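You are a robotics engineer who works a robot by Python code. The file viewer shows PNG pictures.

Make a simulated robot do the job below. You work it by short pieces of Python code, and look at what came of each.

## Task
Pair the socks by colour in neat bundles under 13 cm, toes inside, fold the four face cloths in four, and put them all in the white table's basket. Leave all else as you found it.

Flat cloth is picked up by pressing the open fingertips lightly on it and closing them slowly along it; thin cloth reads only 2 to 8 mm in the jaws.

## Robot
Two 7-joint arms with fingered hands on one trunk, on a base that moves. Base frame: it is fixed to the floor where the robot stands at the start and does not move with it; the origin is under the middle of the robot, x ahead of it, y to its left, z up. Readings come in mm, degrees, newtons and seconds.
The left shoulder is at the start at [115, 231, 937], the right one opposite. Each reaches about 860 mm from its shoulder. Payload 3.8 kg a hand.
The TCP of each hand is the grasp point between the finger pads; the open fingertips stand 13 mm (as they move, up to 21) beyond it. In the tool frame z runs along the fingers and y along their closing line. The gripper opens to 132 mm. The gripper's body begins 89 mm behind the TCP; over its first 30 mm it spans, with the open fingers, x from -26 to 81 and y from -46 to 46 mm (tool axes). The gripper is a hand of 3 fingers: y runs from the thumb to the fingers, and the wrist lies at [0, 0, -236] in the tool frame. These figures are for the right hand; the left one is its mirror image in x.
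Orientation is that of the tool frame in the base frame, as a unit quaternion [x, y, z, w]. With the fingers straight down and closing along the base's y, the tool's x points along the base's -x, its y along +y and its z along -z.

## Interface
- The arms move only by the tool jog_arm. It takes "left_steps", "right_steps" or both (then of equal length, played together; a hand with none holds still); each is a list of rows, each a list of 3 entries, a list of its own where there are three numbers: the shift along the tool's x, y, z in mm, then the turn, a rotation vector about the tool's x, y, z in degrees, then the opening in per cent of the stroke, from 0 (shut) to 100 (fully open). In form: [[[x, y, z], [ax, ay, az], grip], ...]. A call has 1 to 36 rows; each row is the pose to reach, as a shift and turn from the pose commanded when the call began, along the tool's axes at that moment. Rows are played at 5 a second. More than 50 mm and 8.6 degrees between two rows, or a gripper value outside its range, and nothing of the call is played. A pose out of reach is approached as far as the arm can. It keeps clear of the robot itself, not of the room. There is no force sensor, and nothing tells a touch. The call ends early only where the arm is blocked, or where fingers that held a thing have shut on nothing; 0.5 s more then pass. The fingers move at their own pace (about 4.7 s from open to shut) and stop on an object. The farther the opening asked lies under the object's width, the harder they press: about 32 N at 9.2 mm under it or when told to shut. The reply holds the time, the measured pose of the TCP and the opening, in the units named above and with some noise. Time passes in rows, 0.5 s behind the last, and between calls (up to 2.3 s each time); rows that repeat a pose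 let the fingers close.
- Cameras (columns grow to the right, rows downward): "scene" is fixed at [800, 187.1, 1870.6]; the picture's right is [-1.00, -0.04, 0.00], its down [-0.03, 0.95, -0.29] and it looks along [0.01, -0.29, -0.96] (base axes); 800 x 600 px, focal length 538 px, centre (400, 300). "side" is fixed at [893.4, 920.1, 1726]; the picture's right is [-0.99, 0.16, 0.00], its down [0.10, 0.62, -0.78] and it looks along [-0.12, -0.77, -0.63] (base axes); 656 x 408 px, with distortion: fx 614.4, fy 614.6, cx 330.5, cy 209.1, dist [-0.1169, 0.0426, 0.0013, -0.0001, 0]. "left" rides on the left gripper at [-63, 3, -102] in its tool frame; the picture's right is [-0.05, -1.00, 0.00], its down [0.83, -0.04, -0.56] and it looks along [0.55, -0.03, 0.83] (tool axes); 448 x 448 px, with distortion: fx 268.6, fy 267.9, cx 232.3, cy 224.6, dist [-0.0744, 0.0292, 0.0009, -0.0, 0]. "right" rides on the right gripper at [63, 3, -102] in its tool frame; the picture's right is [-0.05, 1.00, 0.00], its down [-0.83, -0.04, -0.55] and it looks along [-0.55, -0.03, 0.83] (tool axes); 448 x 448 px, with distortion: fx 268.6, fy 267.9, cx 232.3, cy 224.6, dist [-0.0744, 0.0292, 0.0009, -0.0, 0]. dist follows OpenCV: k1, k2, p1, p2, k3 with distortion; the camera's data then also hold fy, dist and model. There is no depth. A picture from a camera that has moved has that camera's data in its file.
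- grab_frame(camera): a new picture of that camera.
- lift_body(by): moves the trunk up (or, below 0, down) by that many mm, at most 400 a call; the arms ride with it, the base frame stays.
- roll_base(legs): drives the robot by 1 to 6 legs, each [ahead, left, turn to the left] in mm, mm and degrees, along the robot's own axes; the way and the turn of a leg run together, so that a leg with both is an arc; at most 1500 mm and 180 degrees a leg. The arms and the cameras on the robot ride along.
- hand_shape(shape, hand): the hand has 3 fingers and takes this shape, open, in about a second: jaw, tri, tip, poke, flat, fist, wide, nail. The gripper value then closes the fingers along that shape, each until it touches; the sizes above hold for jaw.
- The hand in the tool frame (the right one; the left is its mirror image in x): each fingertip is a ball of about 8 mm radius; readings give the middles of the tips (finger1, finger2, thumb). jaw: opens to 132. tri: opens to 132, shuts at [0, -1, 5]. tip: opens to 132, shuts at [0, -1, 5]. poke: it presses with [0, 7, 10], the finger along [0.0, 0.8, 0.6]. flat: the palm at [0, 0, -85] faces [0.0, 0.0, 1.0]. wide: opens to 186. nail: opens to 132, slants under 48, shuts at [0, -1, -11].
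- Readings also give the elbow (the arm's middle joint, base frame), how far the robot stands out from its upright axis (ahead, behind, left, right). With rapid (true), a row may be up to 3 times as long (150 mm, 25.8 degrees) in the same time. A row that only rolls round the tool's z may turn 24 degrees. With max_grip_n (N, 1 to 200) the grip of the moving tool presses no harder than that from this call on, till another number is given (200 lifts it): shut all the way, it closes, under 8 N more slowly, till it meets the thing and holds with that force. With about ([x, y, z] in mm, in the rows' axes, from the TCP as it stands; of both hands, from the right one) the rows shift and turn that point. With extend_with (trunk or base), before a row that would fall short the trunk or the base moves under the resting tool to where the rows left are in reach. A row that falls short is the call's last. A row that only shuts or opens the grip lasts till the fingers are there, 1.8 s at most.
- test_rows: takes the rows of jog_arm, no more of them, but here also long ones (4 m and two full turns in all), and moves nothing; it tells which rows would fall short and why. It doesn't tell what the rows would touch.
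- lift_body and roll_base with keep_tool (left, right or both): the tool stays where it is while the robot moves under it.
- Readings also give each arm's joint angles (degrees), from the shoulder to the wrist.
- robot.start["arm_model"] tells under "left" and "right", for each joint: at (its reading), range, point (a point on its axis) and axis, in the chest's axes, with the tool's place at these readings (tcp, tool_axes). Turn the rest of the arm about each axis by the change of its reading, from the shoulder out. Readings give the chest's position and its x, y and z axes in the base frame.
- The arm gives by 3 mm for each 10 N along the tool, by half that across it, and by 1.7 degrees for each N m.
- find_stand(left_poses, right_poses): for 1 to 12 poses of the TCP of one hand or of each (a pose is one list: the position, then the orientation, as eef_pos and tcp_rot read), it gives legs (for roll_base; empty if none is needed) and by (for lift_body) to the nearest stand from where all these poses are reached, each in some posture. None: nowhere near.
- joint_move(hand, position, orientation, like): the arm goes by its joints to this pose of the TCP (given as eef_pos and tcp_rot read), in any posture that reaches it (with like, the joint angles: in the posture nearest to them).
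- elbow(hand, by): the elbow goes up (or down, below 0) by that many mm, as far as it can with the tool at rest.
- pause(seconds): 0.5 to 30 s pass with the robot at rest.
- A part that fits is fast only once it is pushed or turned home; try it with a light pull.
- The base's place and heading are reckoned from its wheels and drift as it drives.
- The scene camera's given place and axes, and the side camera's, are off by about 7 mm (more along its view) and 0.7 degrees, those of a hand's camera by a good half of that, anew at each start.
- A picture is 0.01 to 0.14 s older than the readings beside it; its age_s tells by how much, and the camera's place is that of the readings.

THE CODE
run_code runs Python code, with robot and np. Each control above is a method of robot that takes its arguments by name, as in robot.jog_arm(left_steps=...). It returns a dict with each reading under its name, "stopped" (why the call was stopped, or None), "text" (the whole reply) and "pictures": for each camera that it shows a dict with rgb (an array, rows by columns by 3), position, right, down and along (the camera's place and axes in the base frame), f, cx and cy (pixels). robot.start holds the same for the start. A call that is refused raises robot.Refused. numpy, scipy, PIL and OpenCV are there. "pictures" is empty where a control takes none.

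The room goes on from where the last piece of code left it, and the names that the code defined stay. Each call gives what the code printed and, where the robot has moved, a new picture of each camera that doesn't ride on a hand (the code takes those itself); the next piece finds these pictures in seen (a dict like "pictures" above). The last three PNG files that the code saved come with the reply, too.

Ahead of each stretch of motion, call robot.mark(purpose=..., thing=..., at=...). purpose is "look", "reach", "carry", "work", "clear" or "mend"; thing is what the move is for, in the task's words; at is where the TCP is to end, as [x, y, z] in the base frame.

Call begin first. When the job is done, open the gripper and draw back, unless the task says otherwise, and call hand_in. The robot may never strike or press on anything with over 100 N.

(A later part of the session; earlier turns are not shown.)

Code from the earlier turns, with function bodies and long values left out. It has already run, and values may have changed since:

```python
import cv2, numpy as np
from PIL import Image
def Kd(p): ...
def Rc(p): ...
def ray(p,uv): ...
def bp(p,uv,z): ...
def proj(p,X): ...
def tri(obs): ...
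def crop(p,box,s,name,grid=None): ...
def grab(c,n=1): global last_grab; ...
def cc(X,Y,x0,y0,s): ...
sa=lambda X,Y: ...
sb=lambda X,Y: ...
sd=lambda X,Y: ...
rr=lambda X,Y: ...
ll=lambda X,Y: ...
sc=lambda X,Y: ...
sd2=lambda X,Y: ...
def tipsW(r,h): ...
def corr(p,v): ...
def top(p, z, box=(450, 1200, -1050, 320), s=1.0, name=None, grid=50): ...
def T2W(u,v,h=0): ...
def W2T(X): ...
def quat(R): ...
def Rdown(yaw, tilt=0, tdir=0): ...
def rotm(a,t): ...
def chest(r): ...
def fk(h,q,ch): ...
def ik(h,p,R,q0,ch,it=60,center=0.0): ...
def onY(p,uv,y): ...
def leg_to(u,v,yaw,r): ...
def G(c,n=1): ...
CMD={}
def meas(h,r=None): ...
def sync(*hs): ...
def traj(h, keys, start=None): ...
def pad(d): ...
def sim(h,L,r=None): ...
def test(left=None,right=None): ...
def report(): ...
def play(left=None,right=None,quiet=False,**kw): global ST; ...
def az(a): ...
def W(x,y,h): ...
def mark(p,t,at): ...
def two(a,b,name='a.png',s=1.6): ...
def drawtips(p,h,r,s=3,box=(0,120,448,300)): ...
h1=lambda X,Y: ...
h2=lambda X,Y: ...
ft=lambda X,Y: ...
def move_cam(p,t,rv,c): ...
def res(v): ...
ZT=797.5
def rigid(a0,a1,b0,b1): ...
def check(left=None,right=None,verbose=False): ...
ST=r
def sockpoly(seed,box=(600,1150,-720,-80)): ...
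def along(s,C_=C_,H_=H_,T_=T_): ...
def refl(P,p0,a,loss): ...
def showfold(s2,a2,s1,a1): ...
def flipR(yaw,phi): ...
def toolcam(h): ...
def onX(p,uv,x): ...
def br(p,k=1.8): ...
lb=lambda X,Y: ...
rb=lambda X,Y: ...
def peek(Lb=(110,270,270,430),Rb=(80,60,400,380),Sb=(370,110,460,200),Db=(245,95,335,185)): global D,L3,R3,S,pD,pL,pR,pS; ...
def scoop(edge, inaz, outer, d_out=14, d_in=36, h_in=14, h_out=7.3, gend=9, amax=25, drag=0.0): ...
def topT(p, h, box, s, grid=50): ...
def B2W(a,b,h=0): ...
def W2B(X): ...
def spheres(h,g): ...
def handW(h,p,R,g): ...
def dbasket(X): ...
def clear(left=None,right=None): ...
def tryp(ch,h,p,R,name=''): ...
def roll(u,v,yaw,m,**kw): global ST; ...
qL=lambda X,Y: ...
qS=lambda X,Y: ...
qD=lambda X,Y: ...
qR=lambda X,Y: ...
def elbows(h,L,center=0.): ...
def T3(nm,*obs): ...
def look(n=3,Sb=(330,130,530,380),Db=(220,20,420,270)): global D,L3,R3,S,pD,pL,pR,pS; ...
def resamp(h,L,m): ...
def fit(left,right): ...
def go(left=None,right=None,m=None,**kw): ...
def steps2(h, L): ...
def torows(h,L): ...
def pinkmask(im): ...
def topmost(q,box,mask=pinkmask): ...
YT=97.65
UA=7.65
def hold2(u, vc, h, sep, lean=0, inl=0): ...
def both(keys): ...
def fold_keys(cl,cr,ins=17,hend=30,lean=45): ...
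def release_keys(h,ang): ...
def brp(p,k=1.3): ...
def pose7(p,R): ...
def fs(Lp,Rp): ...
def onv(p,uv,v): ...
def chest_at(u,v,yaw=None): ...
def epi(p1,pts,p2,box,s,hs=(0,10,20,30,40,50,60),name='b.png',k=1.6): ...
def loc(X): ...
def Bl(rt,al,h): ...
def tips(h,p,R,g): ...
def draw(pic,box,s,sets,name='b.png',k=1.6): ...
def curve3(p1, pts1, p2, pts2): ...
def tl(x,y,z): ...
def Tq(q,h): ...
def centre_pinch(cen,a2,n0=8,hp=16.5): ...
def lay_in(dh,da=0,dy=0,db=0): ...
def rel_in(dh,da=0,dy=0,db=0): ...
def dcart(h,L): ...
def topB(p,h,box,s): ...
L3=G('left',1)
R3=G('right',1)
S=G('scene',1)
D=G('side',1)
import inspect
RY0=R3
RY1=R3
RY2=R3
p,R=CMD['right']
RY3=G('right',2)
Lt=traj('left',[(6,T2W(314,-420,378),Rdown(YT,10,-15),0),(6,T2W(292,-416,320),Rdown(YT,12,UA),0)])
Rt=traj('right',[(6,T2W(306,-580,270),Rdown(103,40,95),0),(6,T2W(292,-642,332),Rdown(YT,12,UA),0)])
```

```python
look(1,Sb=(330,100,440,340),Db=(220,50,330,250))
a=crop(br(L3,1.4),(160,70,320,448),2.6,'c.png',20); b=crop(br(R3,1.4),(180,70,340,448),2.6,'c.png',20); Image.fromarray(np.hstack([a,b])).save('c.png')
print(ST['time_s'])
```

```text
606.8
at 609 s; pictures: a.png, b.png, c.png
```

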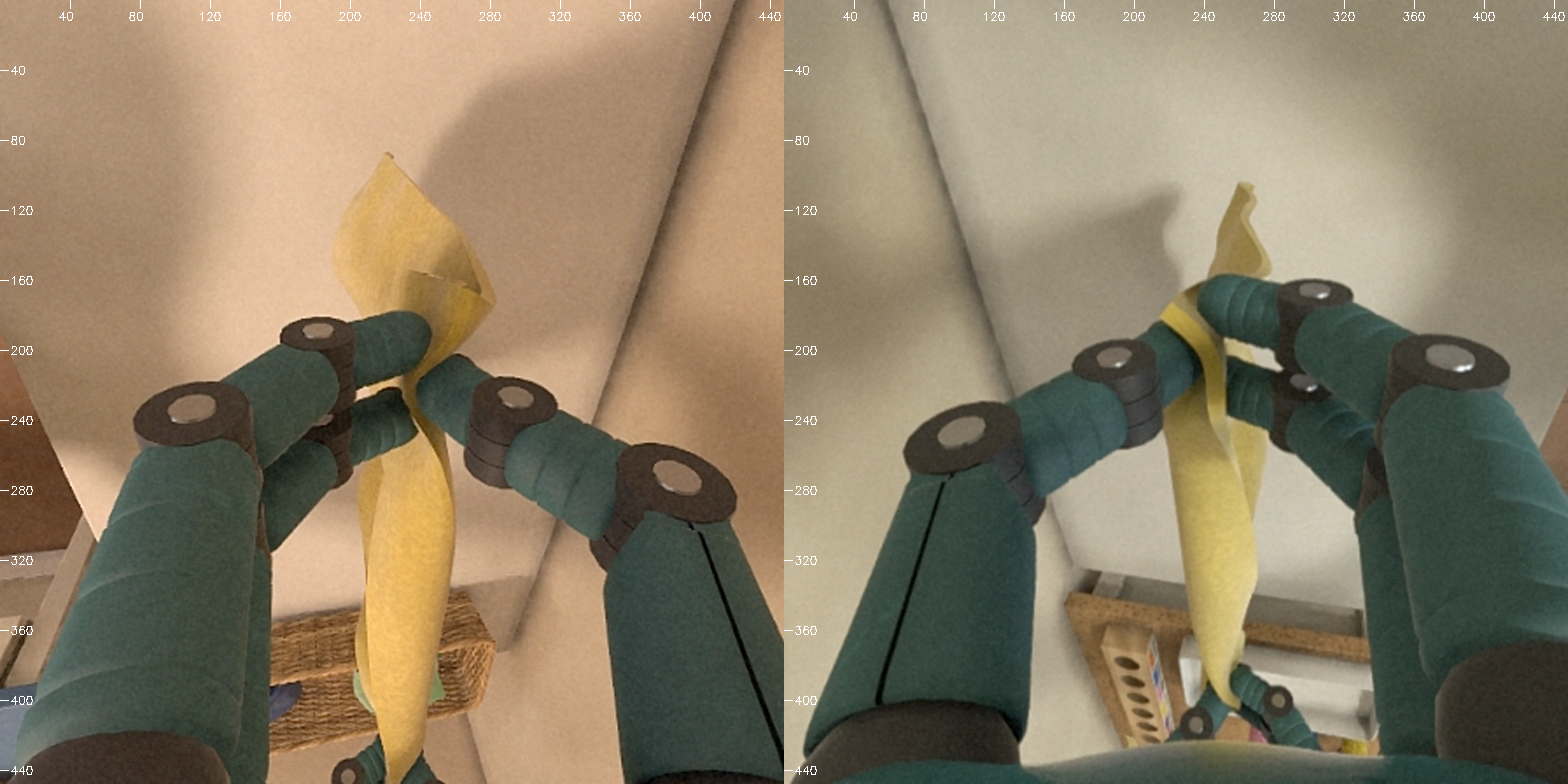

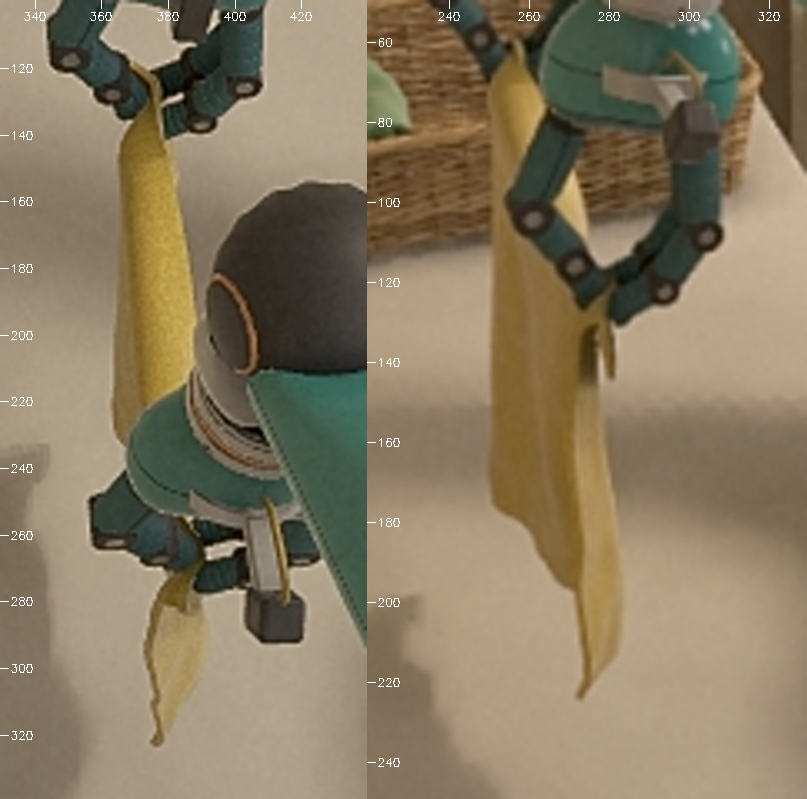

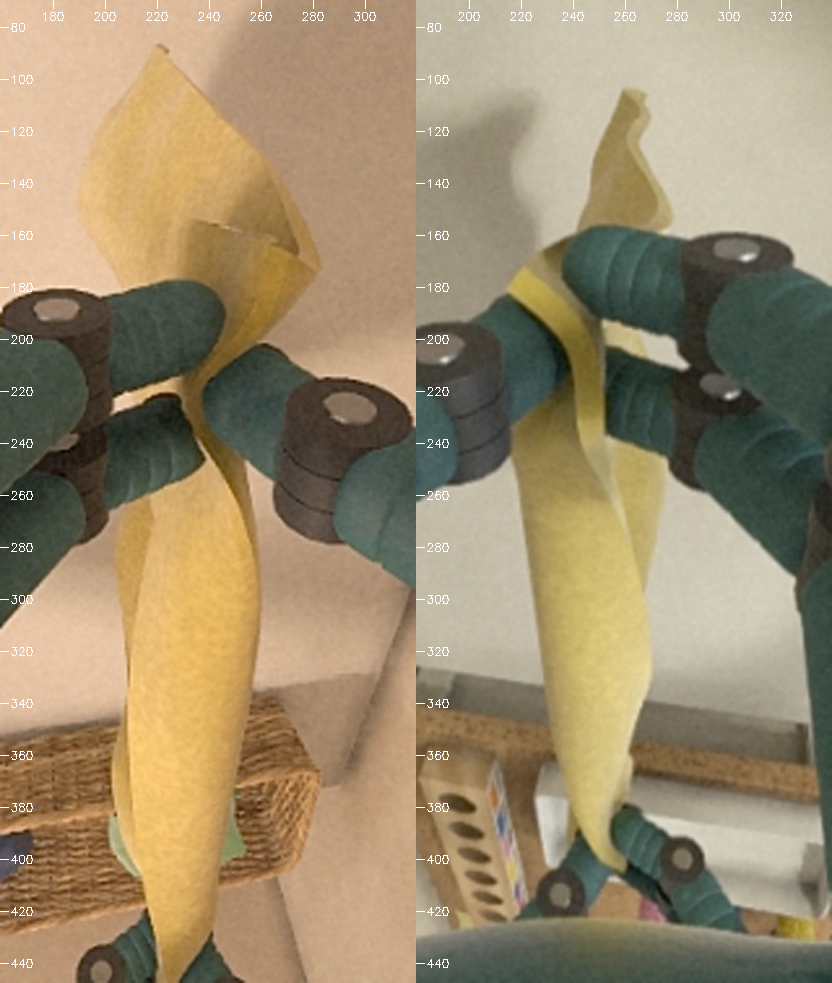

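```python
X=T3('bl',(L3,(222,87)),(S,(376.5,322.5)),(D,(272.5,224))); print(W2T(X).round())
X=T3('br',(R3,(263,104)),(D,(251,176))); print(W2T(X).round())
X=T3('y1',(L3,(234,154)),(D,(280.5,144))); print(W2T(X).round())
```

```text
bl [856. -63.] h 95 [2.6, 2.4, 0.5]
[ 320. -386.   95.]
br [ 887. -308.] h 46 [3.9, 3.9]
[ 318. -634.   46.]
y1 [831. -77.] h 282 [2.1, 2.1]
[ 294. -397.  282.]
at 609 s; pictures: none, as the robot has not moved
```

```python
vc=-530; sep=230
keys=[(3,296,284,12,24),(3,340,232,10,24),(4,418,166,8,20),(3,460,134,10,16)]
Lt=traj('left',[(n,T2W(u-(4 if i==3 else 0),vc+sep/2,h-dl),Rdown(YT,ln,UA),0) for i,(n,u,h,ln,dl) in enumerate(keys)])
Rt=traj('right',[(n,T2W(u,vc-sep/2,h),Rdown(YT,ln,UA),0) for n,u,h,ln,dl in keys])
go(Lt,Rt,('work','yellow face cloth, lay it flat'))
look(3,Sb=(260,130,440,340),Db=(160,100,330,280))
```

```text
clear {'basket': (318.2, 12, 'right'), 'table': (103.3, 12, 'left'), 'knuckle': (118.3, 12, 'left'), 'wall': (113.8, 12, 'right'), 'hands': (113.3, 0)}
left T [ 454.9 -416.5  117.7] W [993.8 -74.4 915.2] err [-0.9 -1.6 -0.3] rot 0.3 w 7.2 tips [[-12.0, 7.1, 2.7], [11.9, 7.7, 2.8], [-0.3, -5.8, 0.7]] q [129.  46. -95.  73. -77.  76.  53.] elb [720.9, 107.0, 1179.0]
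right T [ 459.7 -644.1  133.2] W [1028.9 -299.4  930.7] err [-0.4  0.8 -0.8] rot 0.4 w 4.8 tips [[11.9, 8.1, 3.4], [-12.1, 6.7, 4.3], [0.5, -5.8, 1.6]] q [120.  53. -80.  75. -86.  85.  48.] elb [800.2, -536.0, 1149.1]
t 612.3 chest [413.2, -237.8, 1079.1]
at 612 s; pictures: scene, side, a.png, b.png
```

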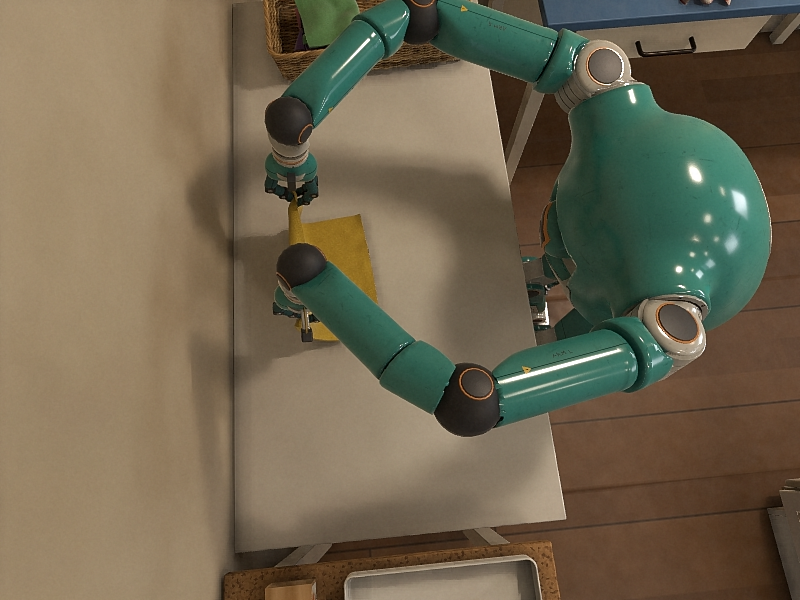

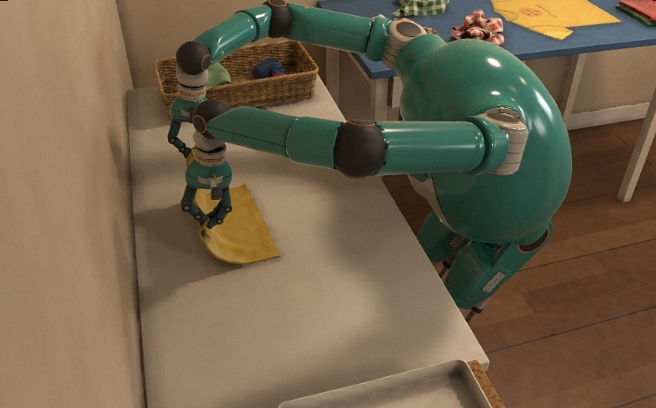

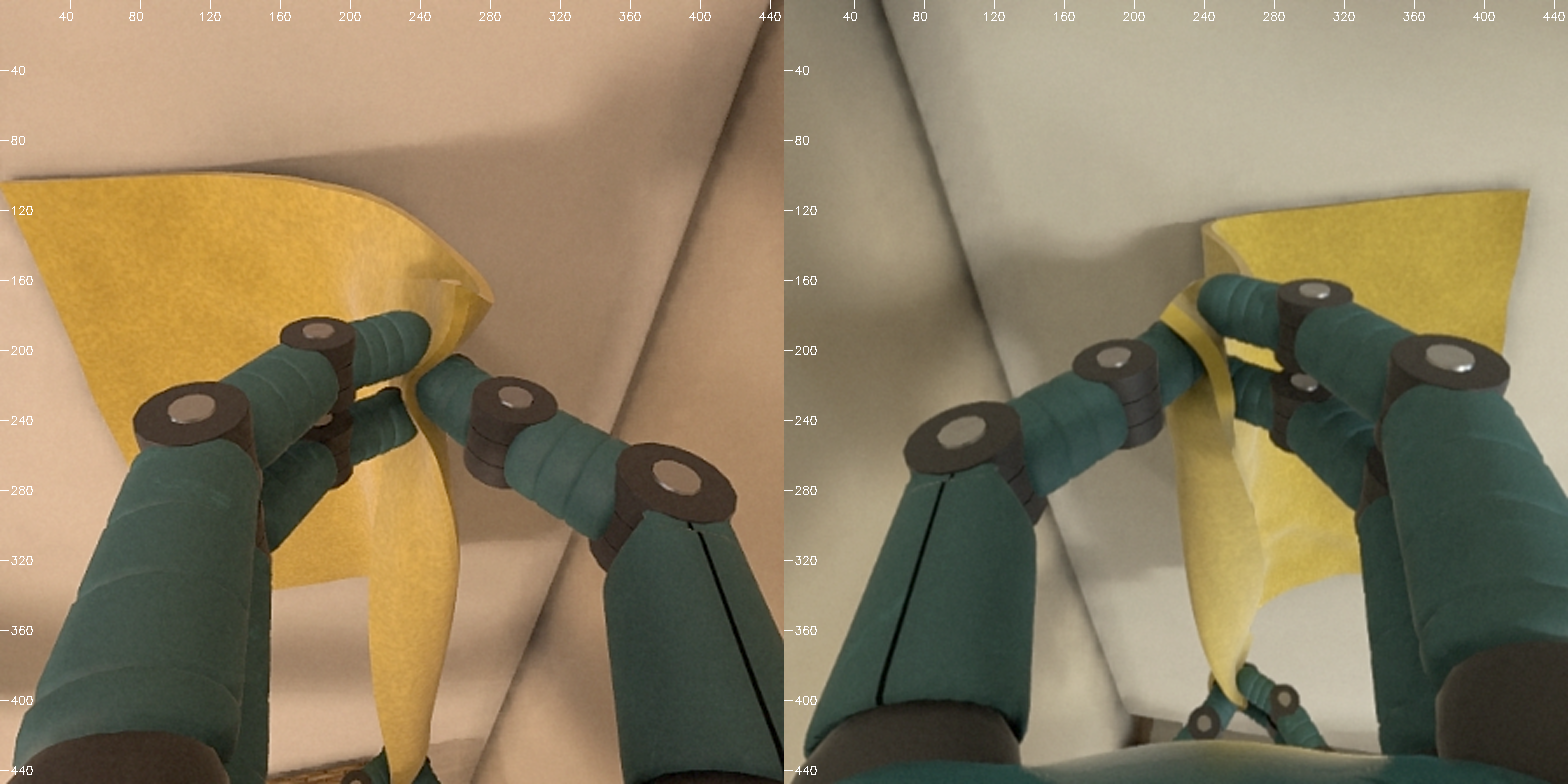

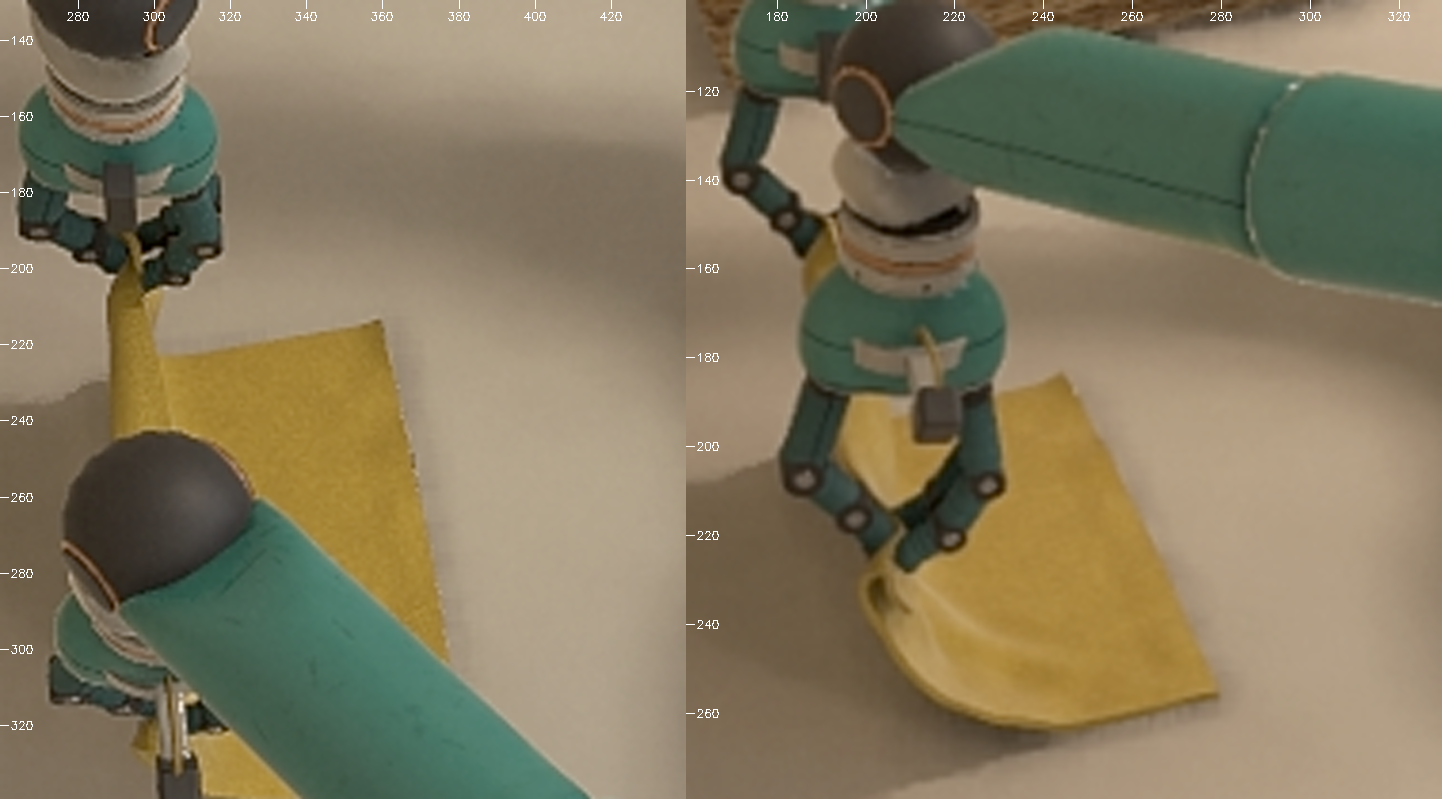

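```python
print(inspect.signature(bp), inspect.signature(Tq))
for nm,p,uv in (('cl L',L3,(-1,104)),('cl D',D,(279.3,255.5)),('cr R',R3,(425,108.5)),('cr S',S,(360,213.7)),('cr D',D,(244.7,183.5)),('edge S',S,(377,302)),('edge L',L3,(73,263)),('edge R',R3,(411,196)),('side L',L3,(100,99)),('side R',R3,(300,118)),('side S',S,(310,222)),('side D',D,(250,262.5))):
    X=bp(p,uv,ZT+4); print(nm,W2T(np.ravel(X)).round(1))
X=T3('y1',(L3,(234,153)),(D,(208,238))); print(W2T(X).round())
X=T3('y1 fold',(L3,(282,172)),(D,(199,233))); print(W2T(X).round())
a=crop(br(L3,1.2),(200,120,310,290),5,'a.png',10); b=crop(br(D,1.5),(185,205,235,255),17,'a.png',10); Image.fromarray(np.hstack([a,b])).save('a.png')
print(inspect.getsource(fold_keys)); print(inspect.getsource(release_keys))
```

```text
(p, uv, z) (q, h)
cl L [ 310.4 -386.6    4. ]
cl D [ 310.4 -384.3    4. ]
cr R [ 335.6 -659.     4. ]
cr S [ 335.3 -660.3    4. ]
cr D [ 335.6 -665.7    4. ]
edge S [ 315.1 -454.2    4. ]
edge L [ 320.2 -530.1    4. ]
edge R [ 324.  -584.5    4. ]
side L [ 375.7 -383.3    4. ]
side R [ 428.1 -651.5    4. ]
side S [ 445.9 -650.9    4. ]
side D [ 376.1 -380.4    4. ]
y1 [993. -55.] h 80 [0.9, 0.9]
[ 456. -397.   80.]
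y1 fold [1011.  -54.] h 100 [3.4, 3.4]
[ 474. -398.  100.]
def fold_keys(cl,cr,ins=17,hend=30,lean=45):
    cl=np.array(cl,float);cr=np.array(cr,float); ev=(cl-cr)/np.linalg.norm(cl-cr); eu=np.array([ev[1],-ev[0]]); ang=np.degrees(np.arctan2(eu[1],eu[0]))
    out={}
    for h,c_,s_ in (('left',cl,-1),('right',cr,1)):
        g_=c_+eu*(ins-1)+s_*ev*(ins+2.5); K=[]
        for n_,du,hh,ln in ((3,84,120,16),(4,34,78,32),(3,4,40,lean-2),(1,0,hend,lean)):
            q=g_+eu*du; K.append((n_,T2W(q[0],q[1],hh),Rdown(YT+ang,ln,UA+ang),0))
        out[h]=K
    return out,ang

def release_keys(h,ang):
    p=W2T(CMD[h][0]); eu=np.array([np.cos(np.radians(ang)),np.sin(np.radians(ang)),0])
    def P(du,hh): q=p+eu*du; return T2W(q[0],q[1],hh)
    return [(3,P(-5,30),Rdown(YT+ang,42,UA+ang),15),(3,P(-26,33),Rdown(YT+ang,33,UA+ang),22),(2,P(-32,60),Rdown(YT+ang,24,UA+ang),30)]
at 612 s; pictures: a.png
```

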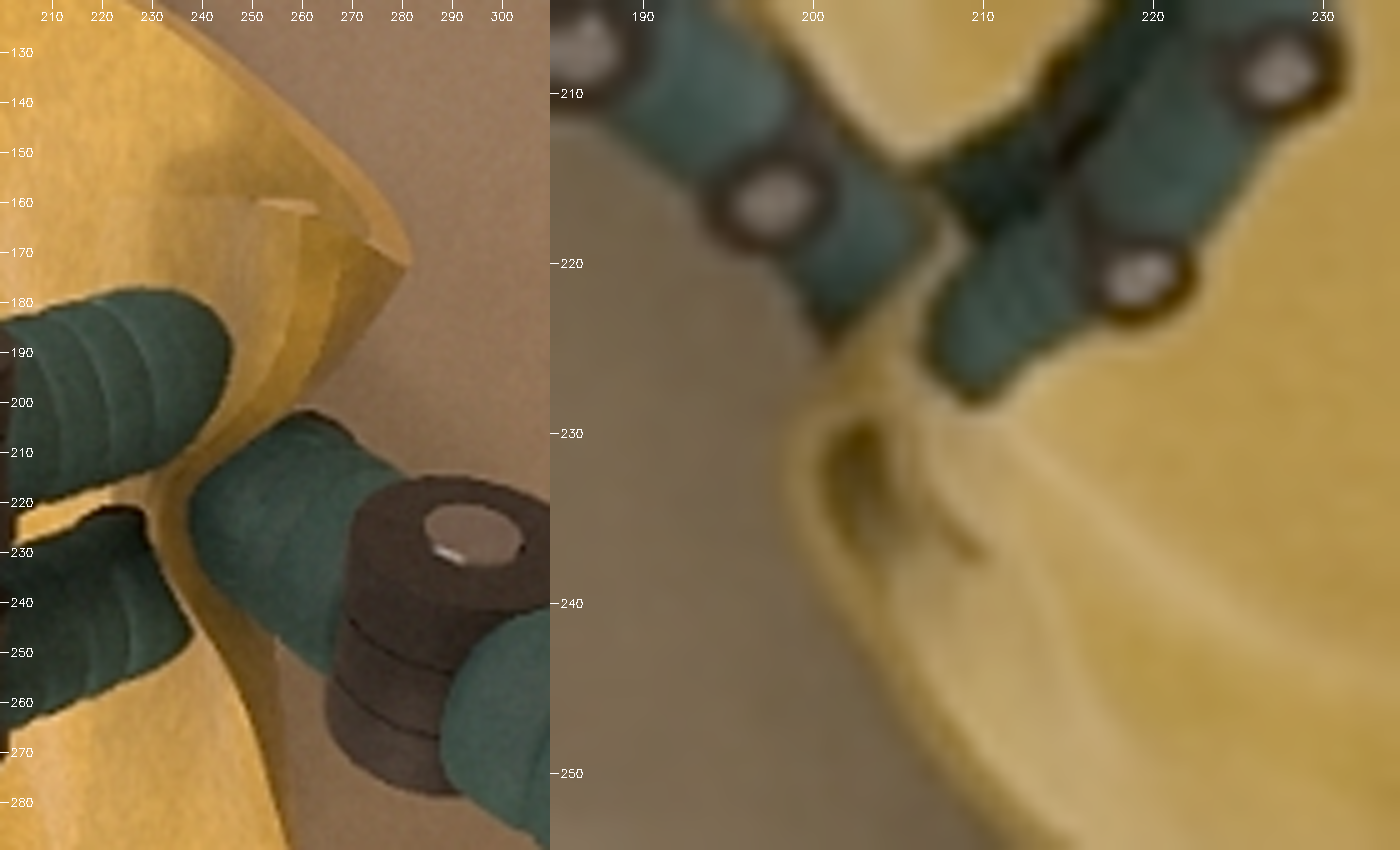

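```python
cl=np.array([310.4,-386.]); cr=np.array([335.5,-660.]); ev=(cl-cr)/np.linalg.norm(cl-cr); eu=np.array([ev[1],-ev[0]]); ang=np.degrees(np.arctan2(eu[1],eu[0])); print(ang)
gr=cr+eu*14+ev*20.5; gl=cl+eu*45-ev*22
Rt=traj('right',[(n,Tq(gr+eu*du,h),Rdown(YT+ang,ln,UA+ang),0) for n,du,h,ln in ((3,86,122,16),(4,36,82,32),(3,4,44,43),(3,0,30,45))])
Lt=traj('left',[(n,Tq(gl+eu*du,h),Rdown(YT+ang,ln,UA+ang),0) for n,du,h,ln in ((3,66,108,4),(4,18,74,-4),(3,-9,45,-8),(3,0,24,0))])
print([round(float(np.linalg.norm(a[0]-b[0]))) for a,b in zip(Lt,Rt)])
go(Lt,Rt,('work','yellow face cloth, first fold'))
look(3,Sb=(270,150,430,350),Db=(170,130,310,280))
```

```text
5.234019943840058
[231, 233, 233, 233, 233, 233, 233, 233, 233, 233, 234, 234, 235]
clear {'basket': (292.1, 12, 'right'), 'table': (11.0, 12, 'left'), 'knuckle': (12.8, 12, 'right'), 'wall': (122.2, 0, 'right'), 'hands': (117.5, 0)}
left T [ 356.3 -405.6   24.5] W [894.6 -76.8 822. ] err [-0.7 -1.9  0.5] rot 0.5 w 7.2 tips [[-12.0, 7.1, 2.7], [11.9, 7.7, 2.8], [-0.3, -5.8, 0.7]] q [121.  51. -98.  92. -78.  71.  69.] elb [712.8, 143.0, 1147.2]
right T [ 346.8 -636.4   30.6] W [ 915.9 -306.8  828.1] err [-1.1  1.8  0.6] rot 0.4 w 4.4 tips [[11.9, 8.1, 3.4], [-11.3, 6.2, 4.1], [0.5, -5.8, 1.6]] q [ 102.   66.  -89.  133. -149.   75.   98.] elb [768.8, -630.2, 1085.1]
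t 615.3 chest [412.7, -237.9, 1080.8]
at 615 s; pictures: scene, side, a.png, b.png
```

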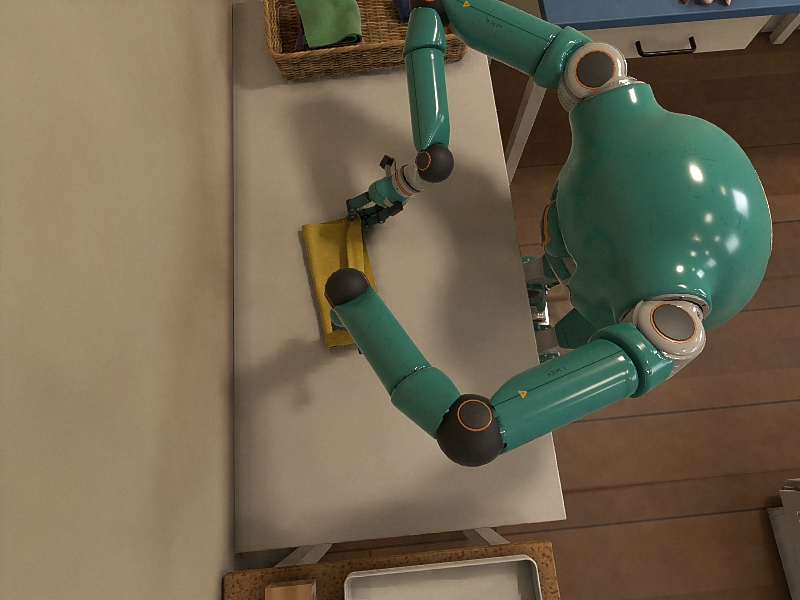

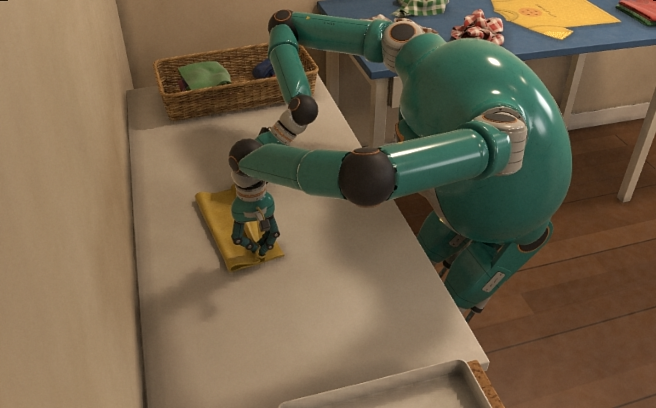

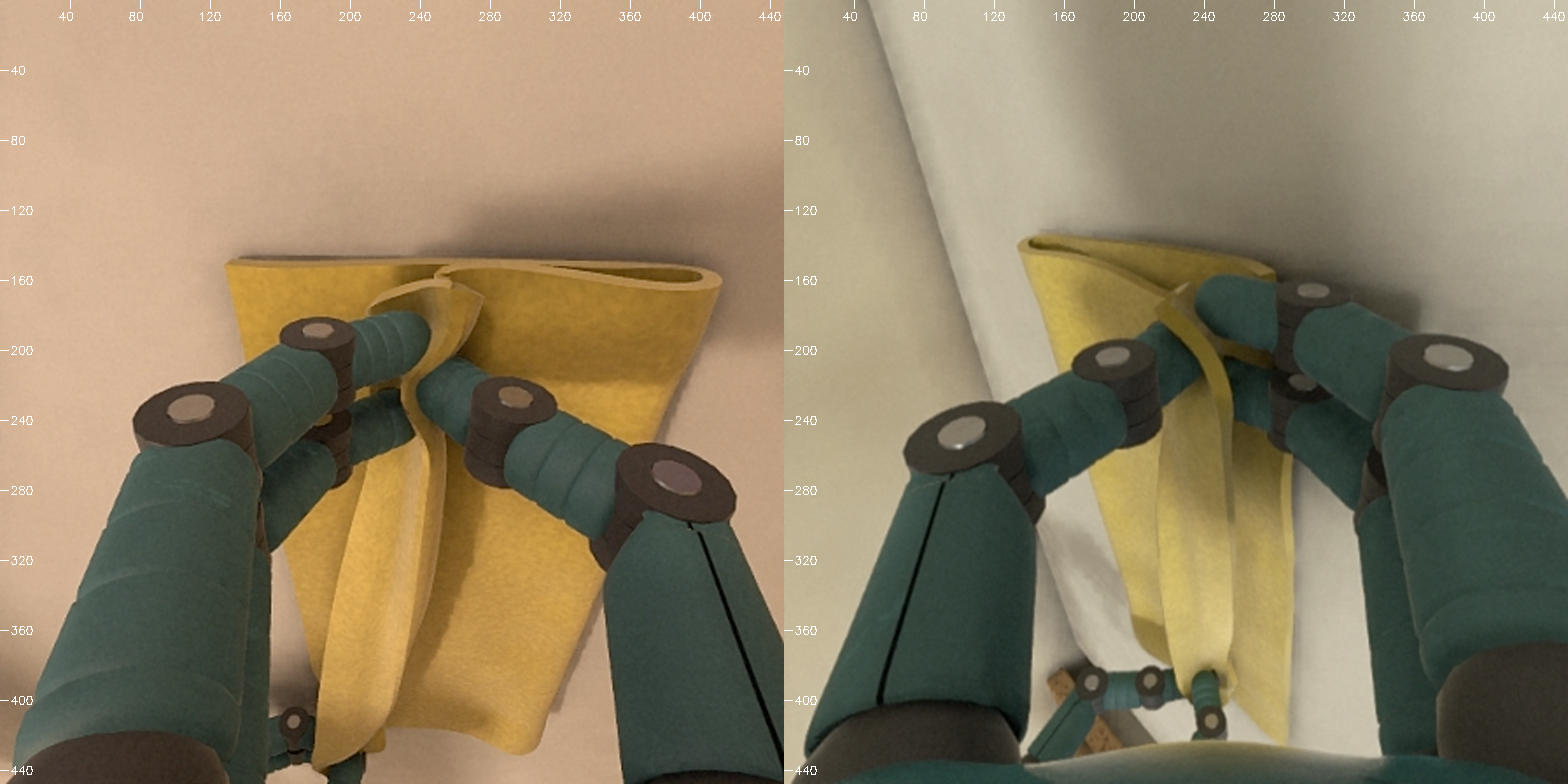

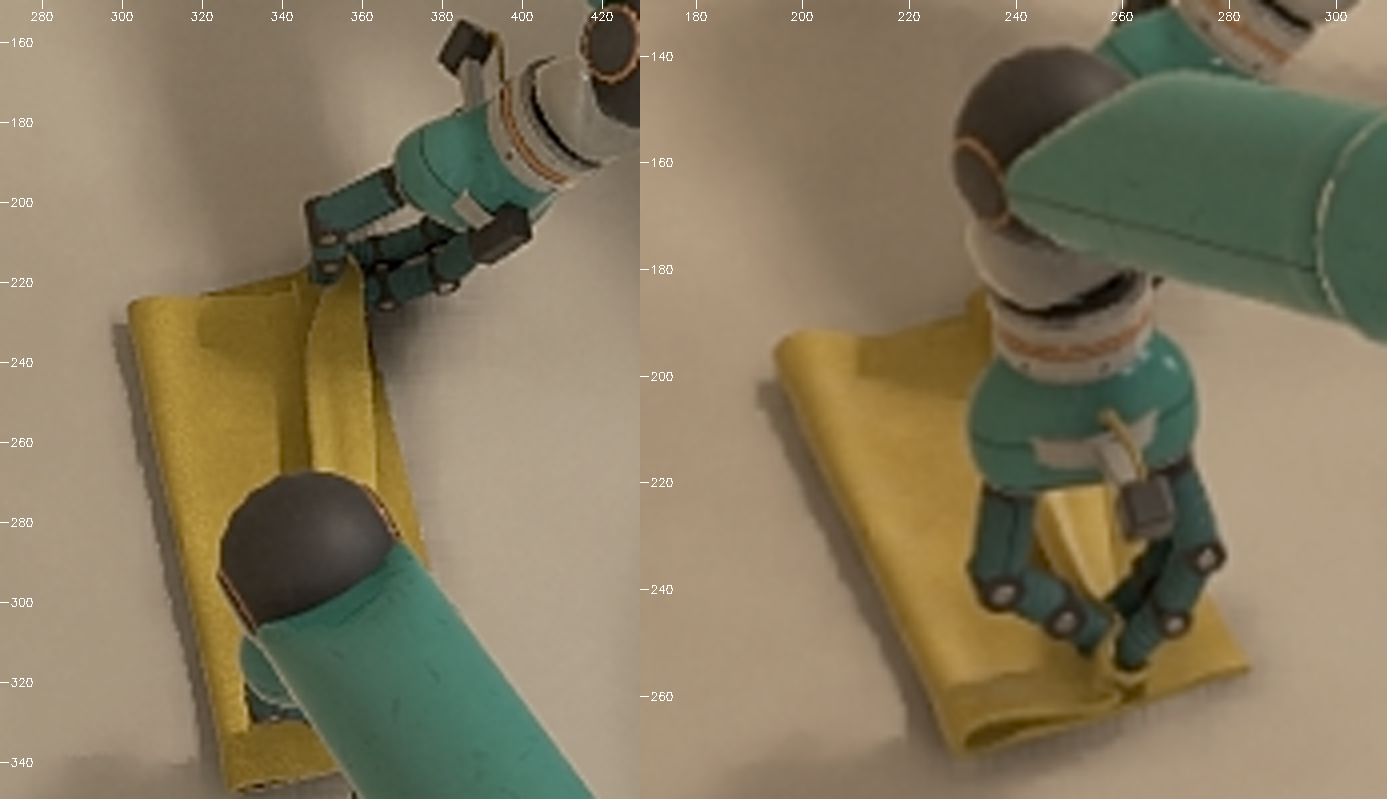

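```python
for nm,p,uv,h in (('cl L',L3,(128.5,150.5),4),('cl D',D,(283.3,254.8),4),('fold L',L3,(412,160),8),('fold D',D,(229,269),6),('foot',L3,(249,157),8),('Y1',L3,(210,174),8),('cr R',R3,(281,156),4),('fold R',R3,(133,140),8),('fold S',S,(301.5,225),8),('edge S',S,(376,289),4),('edgeR',R3,(291,300),4),('edgeL',L3,(182,385),4)):
    X=bp(p,uv,ZT+h); print(nm,W2T(np.ravel(X)).round(1))
a=crop(br(L3,1.2),(180,130,320,270),6,'a.png',10); b=crop(br(D,1.7),(235,230,285,280),16.8,'a.png',10); Image.fromarray(np.hstack([a,b])).save('a.png')
a=crop(br(R3,1.4),(120,110,320,310),4,'b.png',10)
```

```text
cl L [ 300.4 -387.     4. ]
cl D [ 301.5 -384.1    4. ]
fold L [ 431.5 -371.2    8. ]
fold D [ 423.2 -371.1    6. ]
foot [ 356.1 -381.3    8. ]
Y1 [ 339.4 -392.     8. ]
cr R [ 344.7 -651.2    4. ]
fold R [ 486.4 -622.3    8. ]
fold S [ 464.1 -643.6    8. ]
edge S [ 314.8 -482.9    4. ]
edgeR [ 323.3 -562.1    4. ]
edgeL [ 332.2 -610.5    4. ]
at 615 s; pictures: a.png, b.png
```

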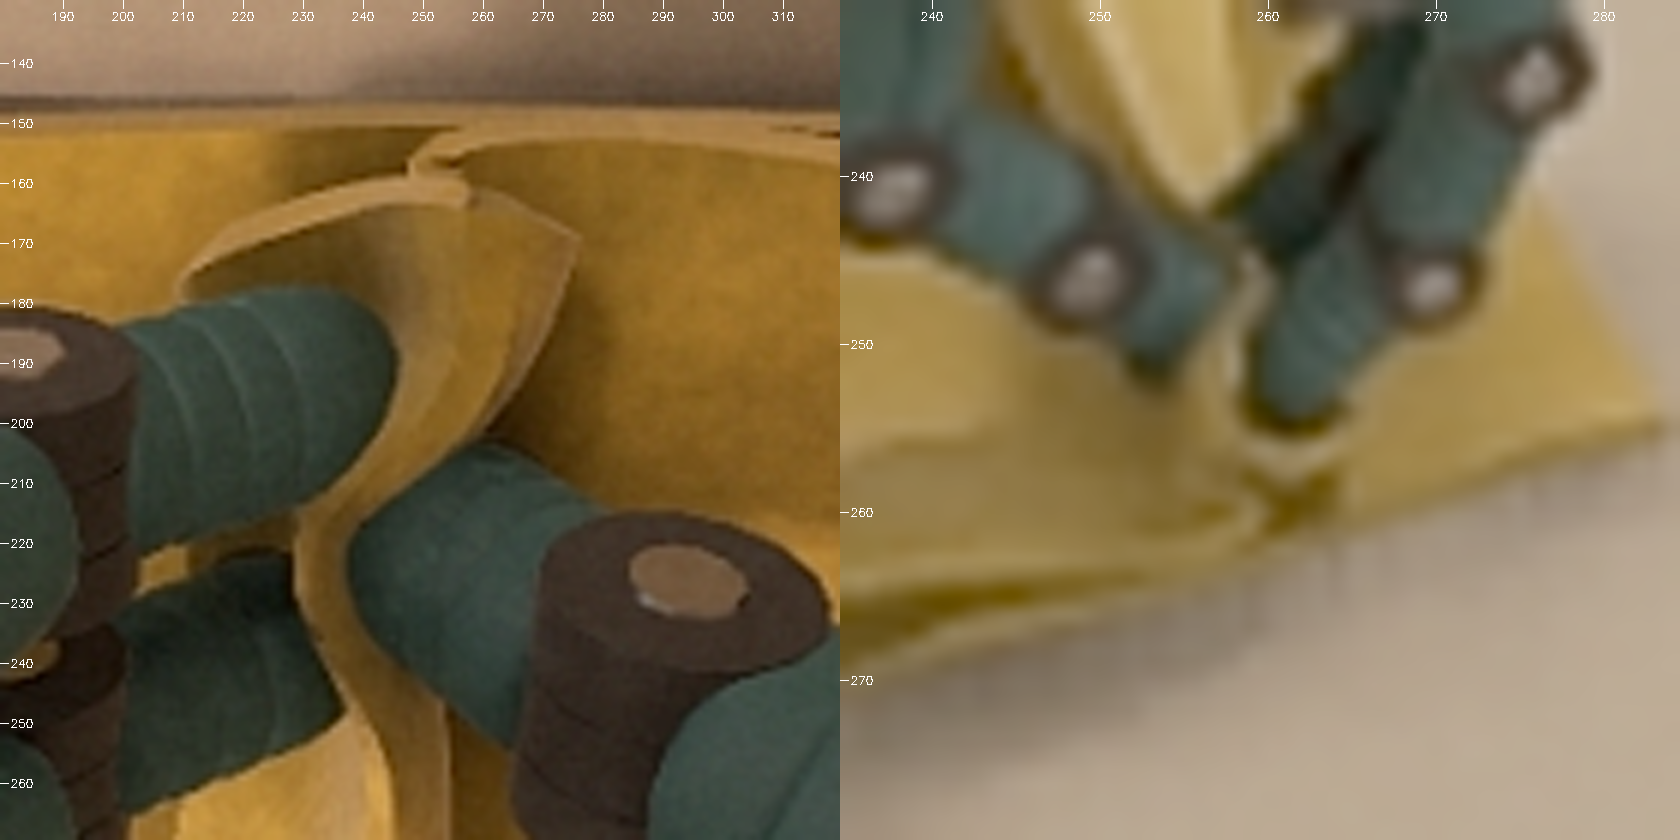

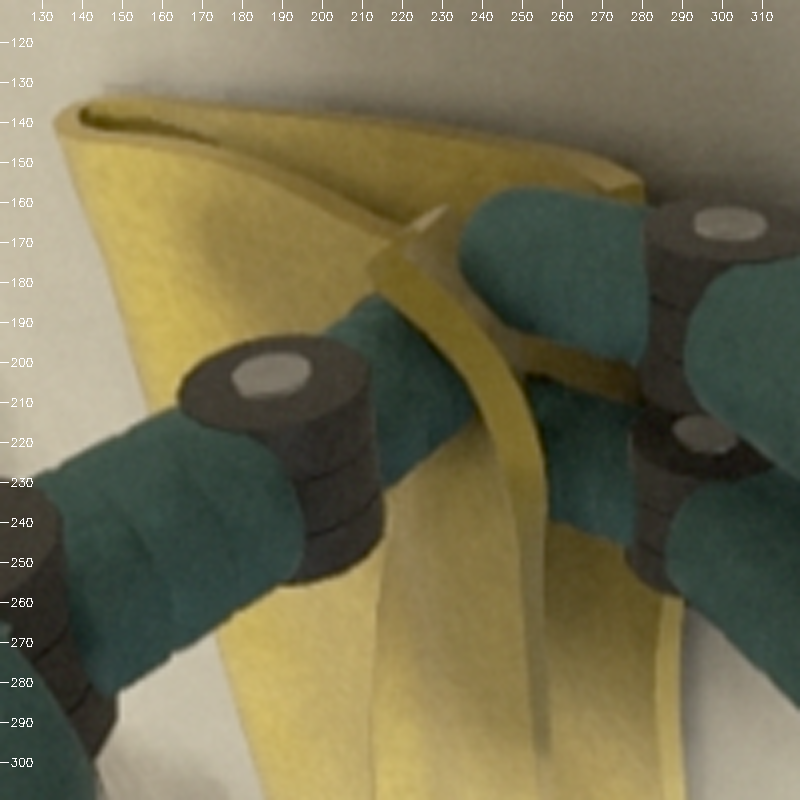

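```python
pl=W2T(CMD['left'][0])[:2]; pr=W2T(CMD['right'][0])[:2]
a1=7.0; e1=np.array([np.cos(np.radians(a1)),np.sin(np.radians(a1))])
Lt=traj('left',[(3,Tq(pl-e1*20,26),Rdown(YT+ang,-8,UA+ang),0),(6,Tq(pl-e1*35,26),Rdown(YT+ang,0,UA+ang),34),(2,Tq(pl-e1*40,62),Rdown(YT+ang,0,UA+ang),38),(6,T2W(285,-290,150),Rdown(YT,6,UA),40)])
Rt=traj('right',[(3,Tq(pr,30),Rdown(YT+ang,45,UA+ang),0),(3,Tq(pr-e1*5,31),Rdown(YT+ang,42,UA+ang),15),(3,Tq(pr-e1*26,34),Rdown(YT+ang,33,UA+ang),22),(2,Tq(pr-e1*32,64),Rdown(YT+ang,24,UA+ang),30),(6,T2W(345,-590,125),Rdown(YT+45,4,UA),50)])
go(Lt,Rt,('clear','yellow face cloth'))
look(3,Sb=(270,170,430,370),Db=(170,150,310,290))
```

```text
clear {'basket': (292.0, 7, 'right'), 'table': (8.9, 5, 'right'), 'knuckle': (12.3, 5, 'right'), 'wall': (202.9, 2, 'left'), 'hands': (136.0, 10)}
left T [ 284.2 -289.4  150.5] W [807.7  28.8 948. ] err [-0.9  0.5  0.5] rot 0.3 w 38.8 tips [[-11.2, 28.2, 5.3], [11.9, 28.2, 5.2], [-0.1, -28.3, 3.4]] q [134.  81. -95. 119. -76.  79.  64.] elb [590.0, 252.9, 1214.1]
right T [ 345.  -589.7  126.4] W [ 907.9 -260.7  923.9] err [-0.1  0.3  1.4] rot 0.3 w 47.6 tips [[11.5, 32.4, 6.1], [-11.9, 32.6, 6.5], [-0.5, -33.7, 3.6]] q [122.  55. -81.  97. -81.  86.  24.] elb [793.9, -544.9, 1165.1]
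t 619.2 chest [412.6, -237.8, 1081.7]
at 619 s; pictures: scene, side, a.png, b.png
```

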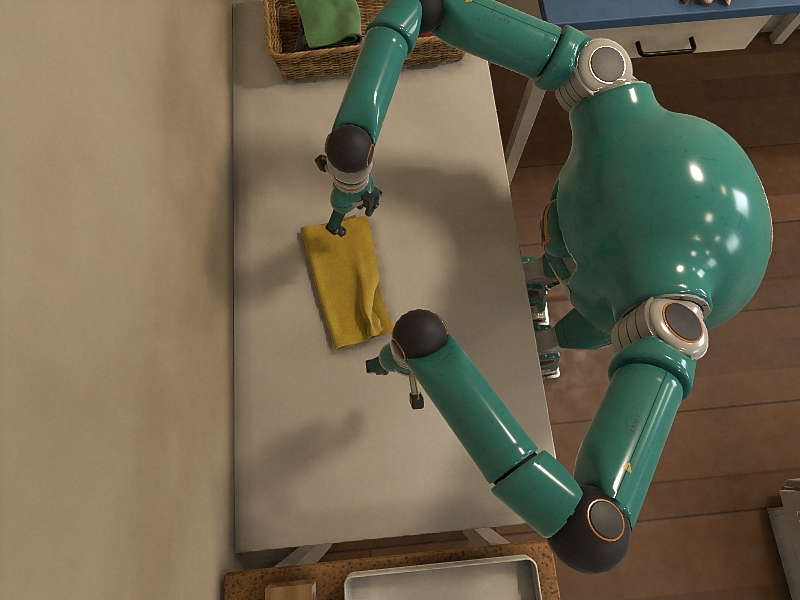

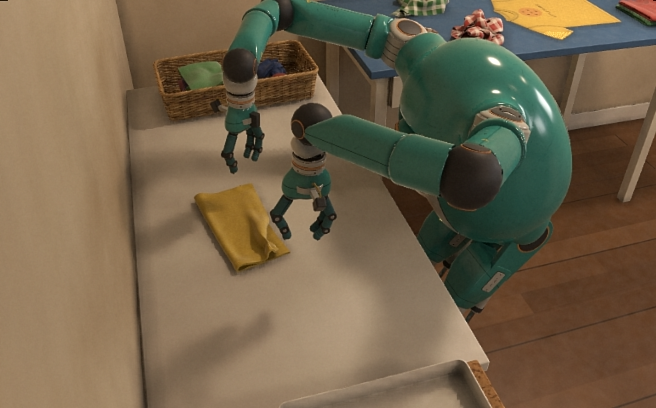

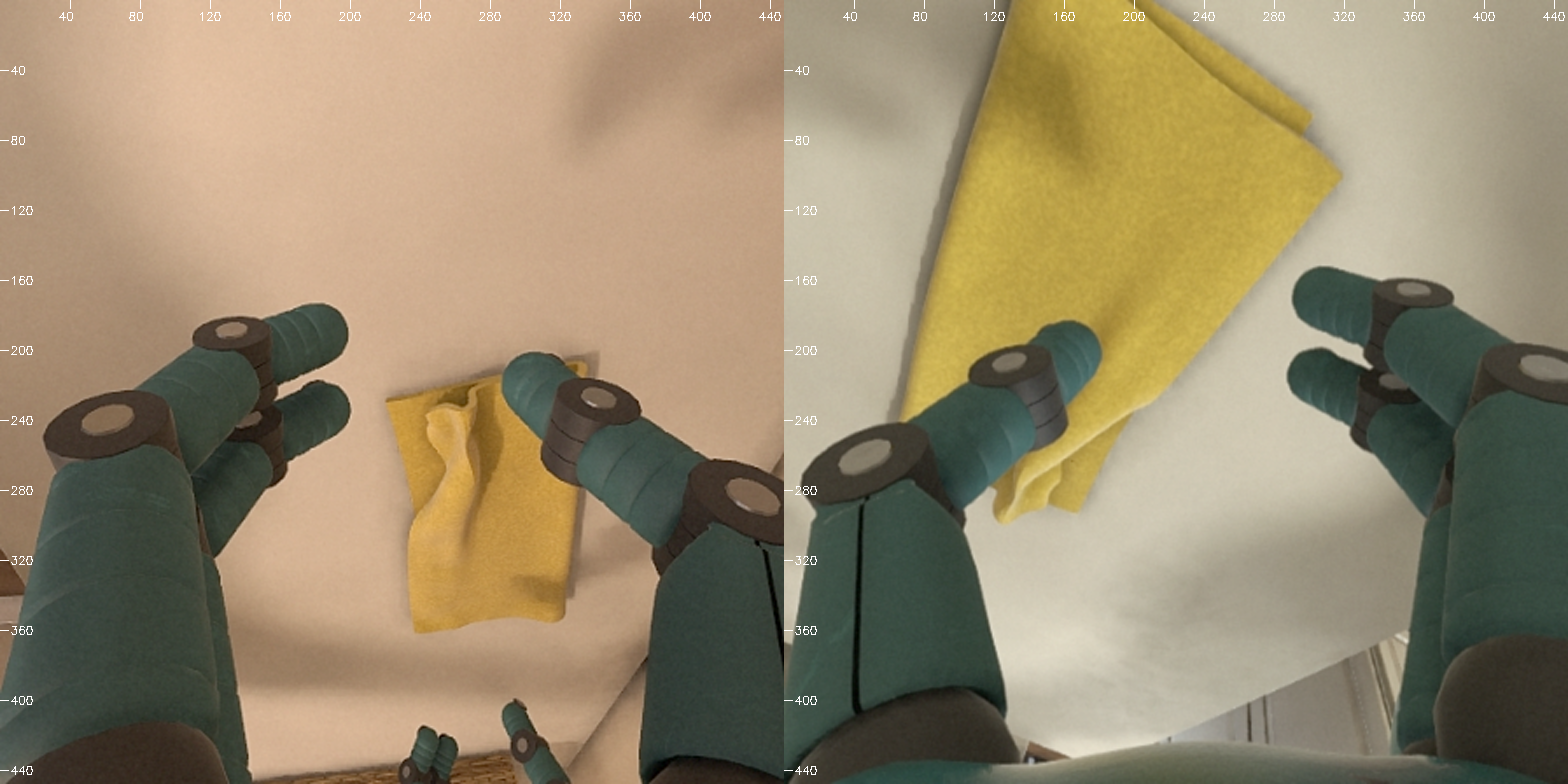

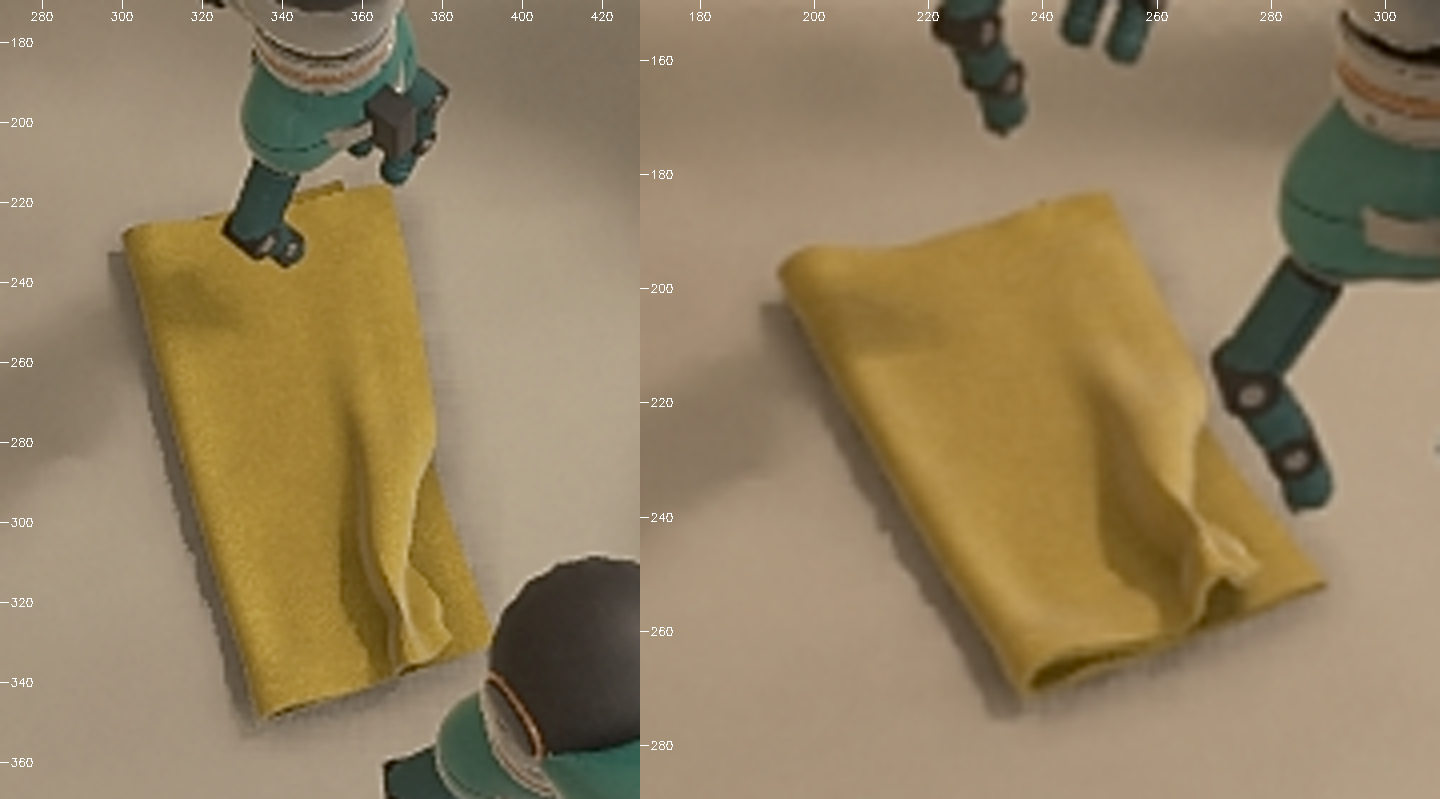

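```python
a=crop(br(L3,1.2),(205,190,345,370),6,'a.png',10)
b=crop(br(R3,1.2),(100,200,230,310),6,'b.png',10)
for nm,p,uv,h in (('cl L',L3,(220.5,228.5),4),('cl D',D,(289.7,251.7),4),('cl R',R3,(167.5,292.5),4),('foldL L',L3,(335,207),8),('foldL S',S,(334,348.5),8),('foldL D',D,(236.5,270),8),('foldR S',S,(300.5,227.5),10),('foldR L',L3,(323,353),10),('cr low R',R3,(301,67),4),('cr low S',S,(354.5,214.7),4),('cr top R',R3,(318.5,100),8),('cr top S',S,(366.5,216),8),('Y1 L',L3,(244,233),14),('Y1 D',D,(277.5,249),14),('Y1 S',S,(382,331),14)):
    X=bp(p,uv,ZT+h); print(nm,W2T(np.ravel(X)).round(1))
X=T3('y1',(L3,(244,233)),(D,(277.5,249)),(S,(382,331))); print(W2T(X).round())
c=topT(brp(S),8,(240,500,-700,-340),2.6)
```

```text
cl L [ 288.5 -394.5    4. ]
cl D [ 285.7 -389.8    4. ]
cl R [ 284.6 -393.1    4. ]
foldL L [ 415.2 -365.8    8. ]
foldL S [ 410.2 -363.1    8. ]
foldL D [ 408.5 -361.6    8. ]
foldR S [ 466.2 -636.9   10. ]
foldR L [ 478.4 -666.    10. ]
cr low R [ 348.3 -657.6    4. ]
cr low S [ 347.5 -659.     4. ]
cr top R [ 322.  -651.4    8. ]
cr top S [ 321.4 -651.4    8. ]
Y1 L [ 313.6 -394.3   14. ]
Y1 D [ 311.5 -395.1   14. ]
Y1 S [ 309.9 -388.6   14. ]
y1 [848. -65.] h 22 [1.1, 1.5, 1.8]
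[ 312. -387.   22.]
at 619 s; pictures: a.png, b.png
```

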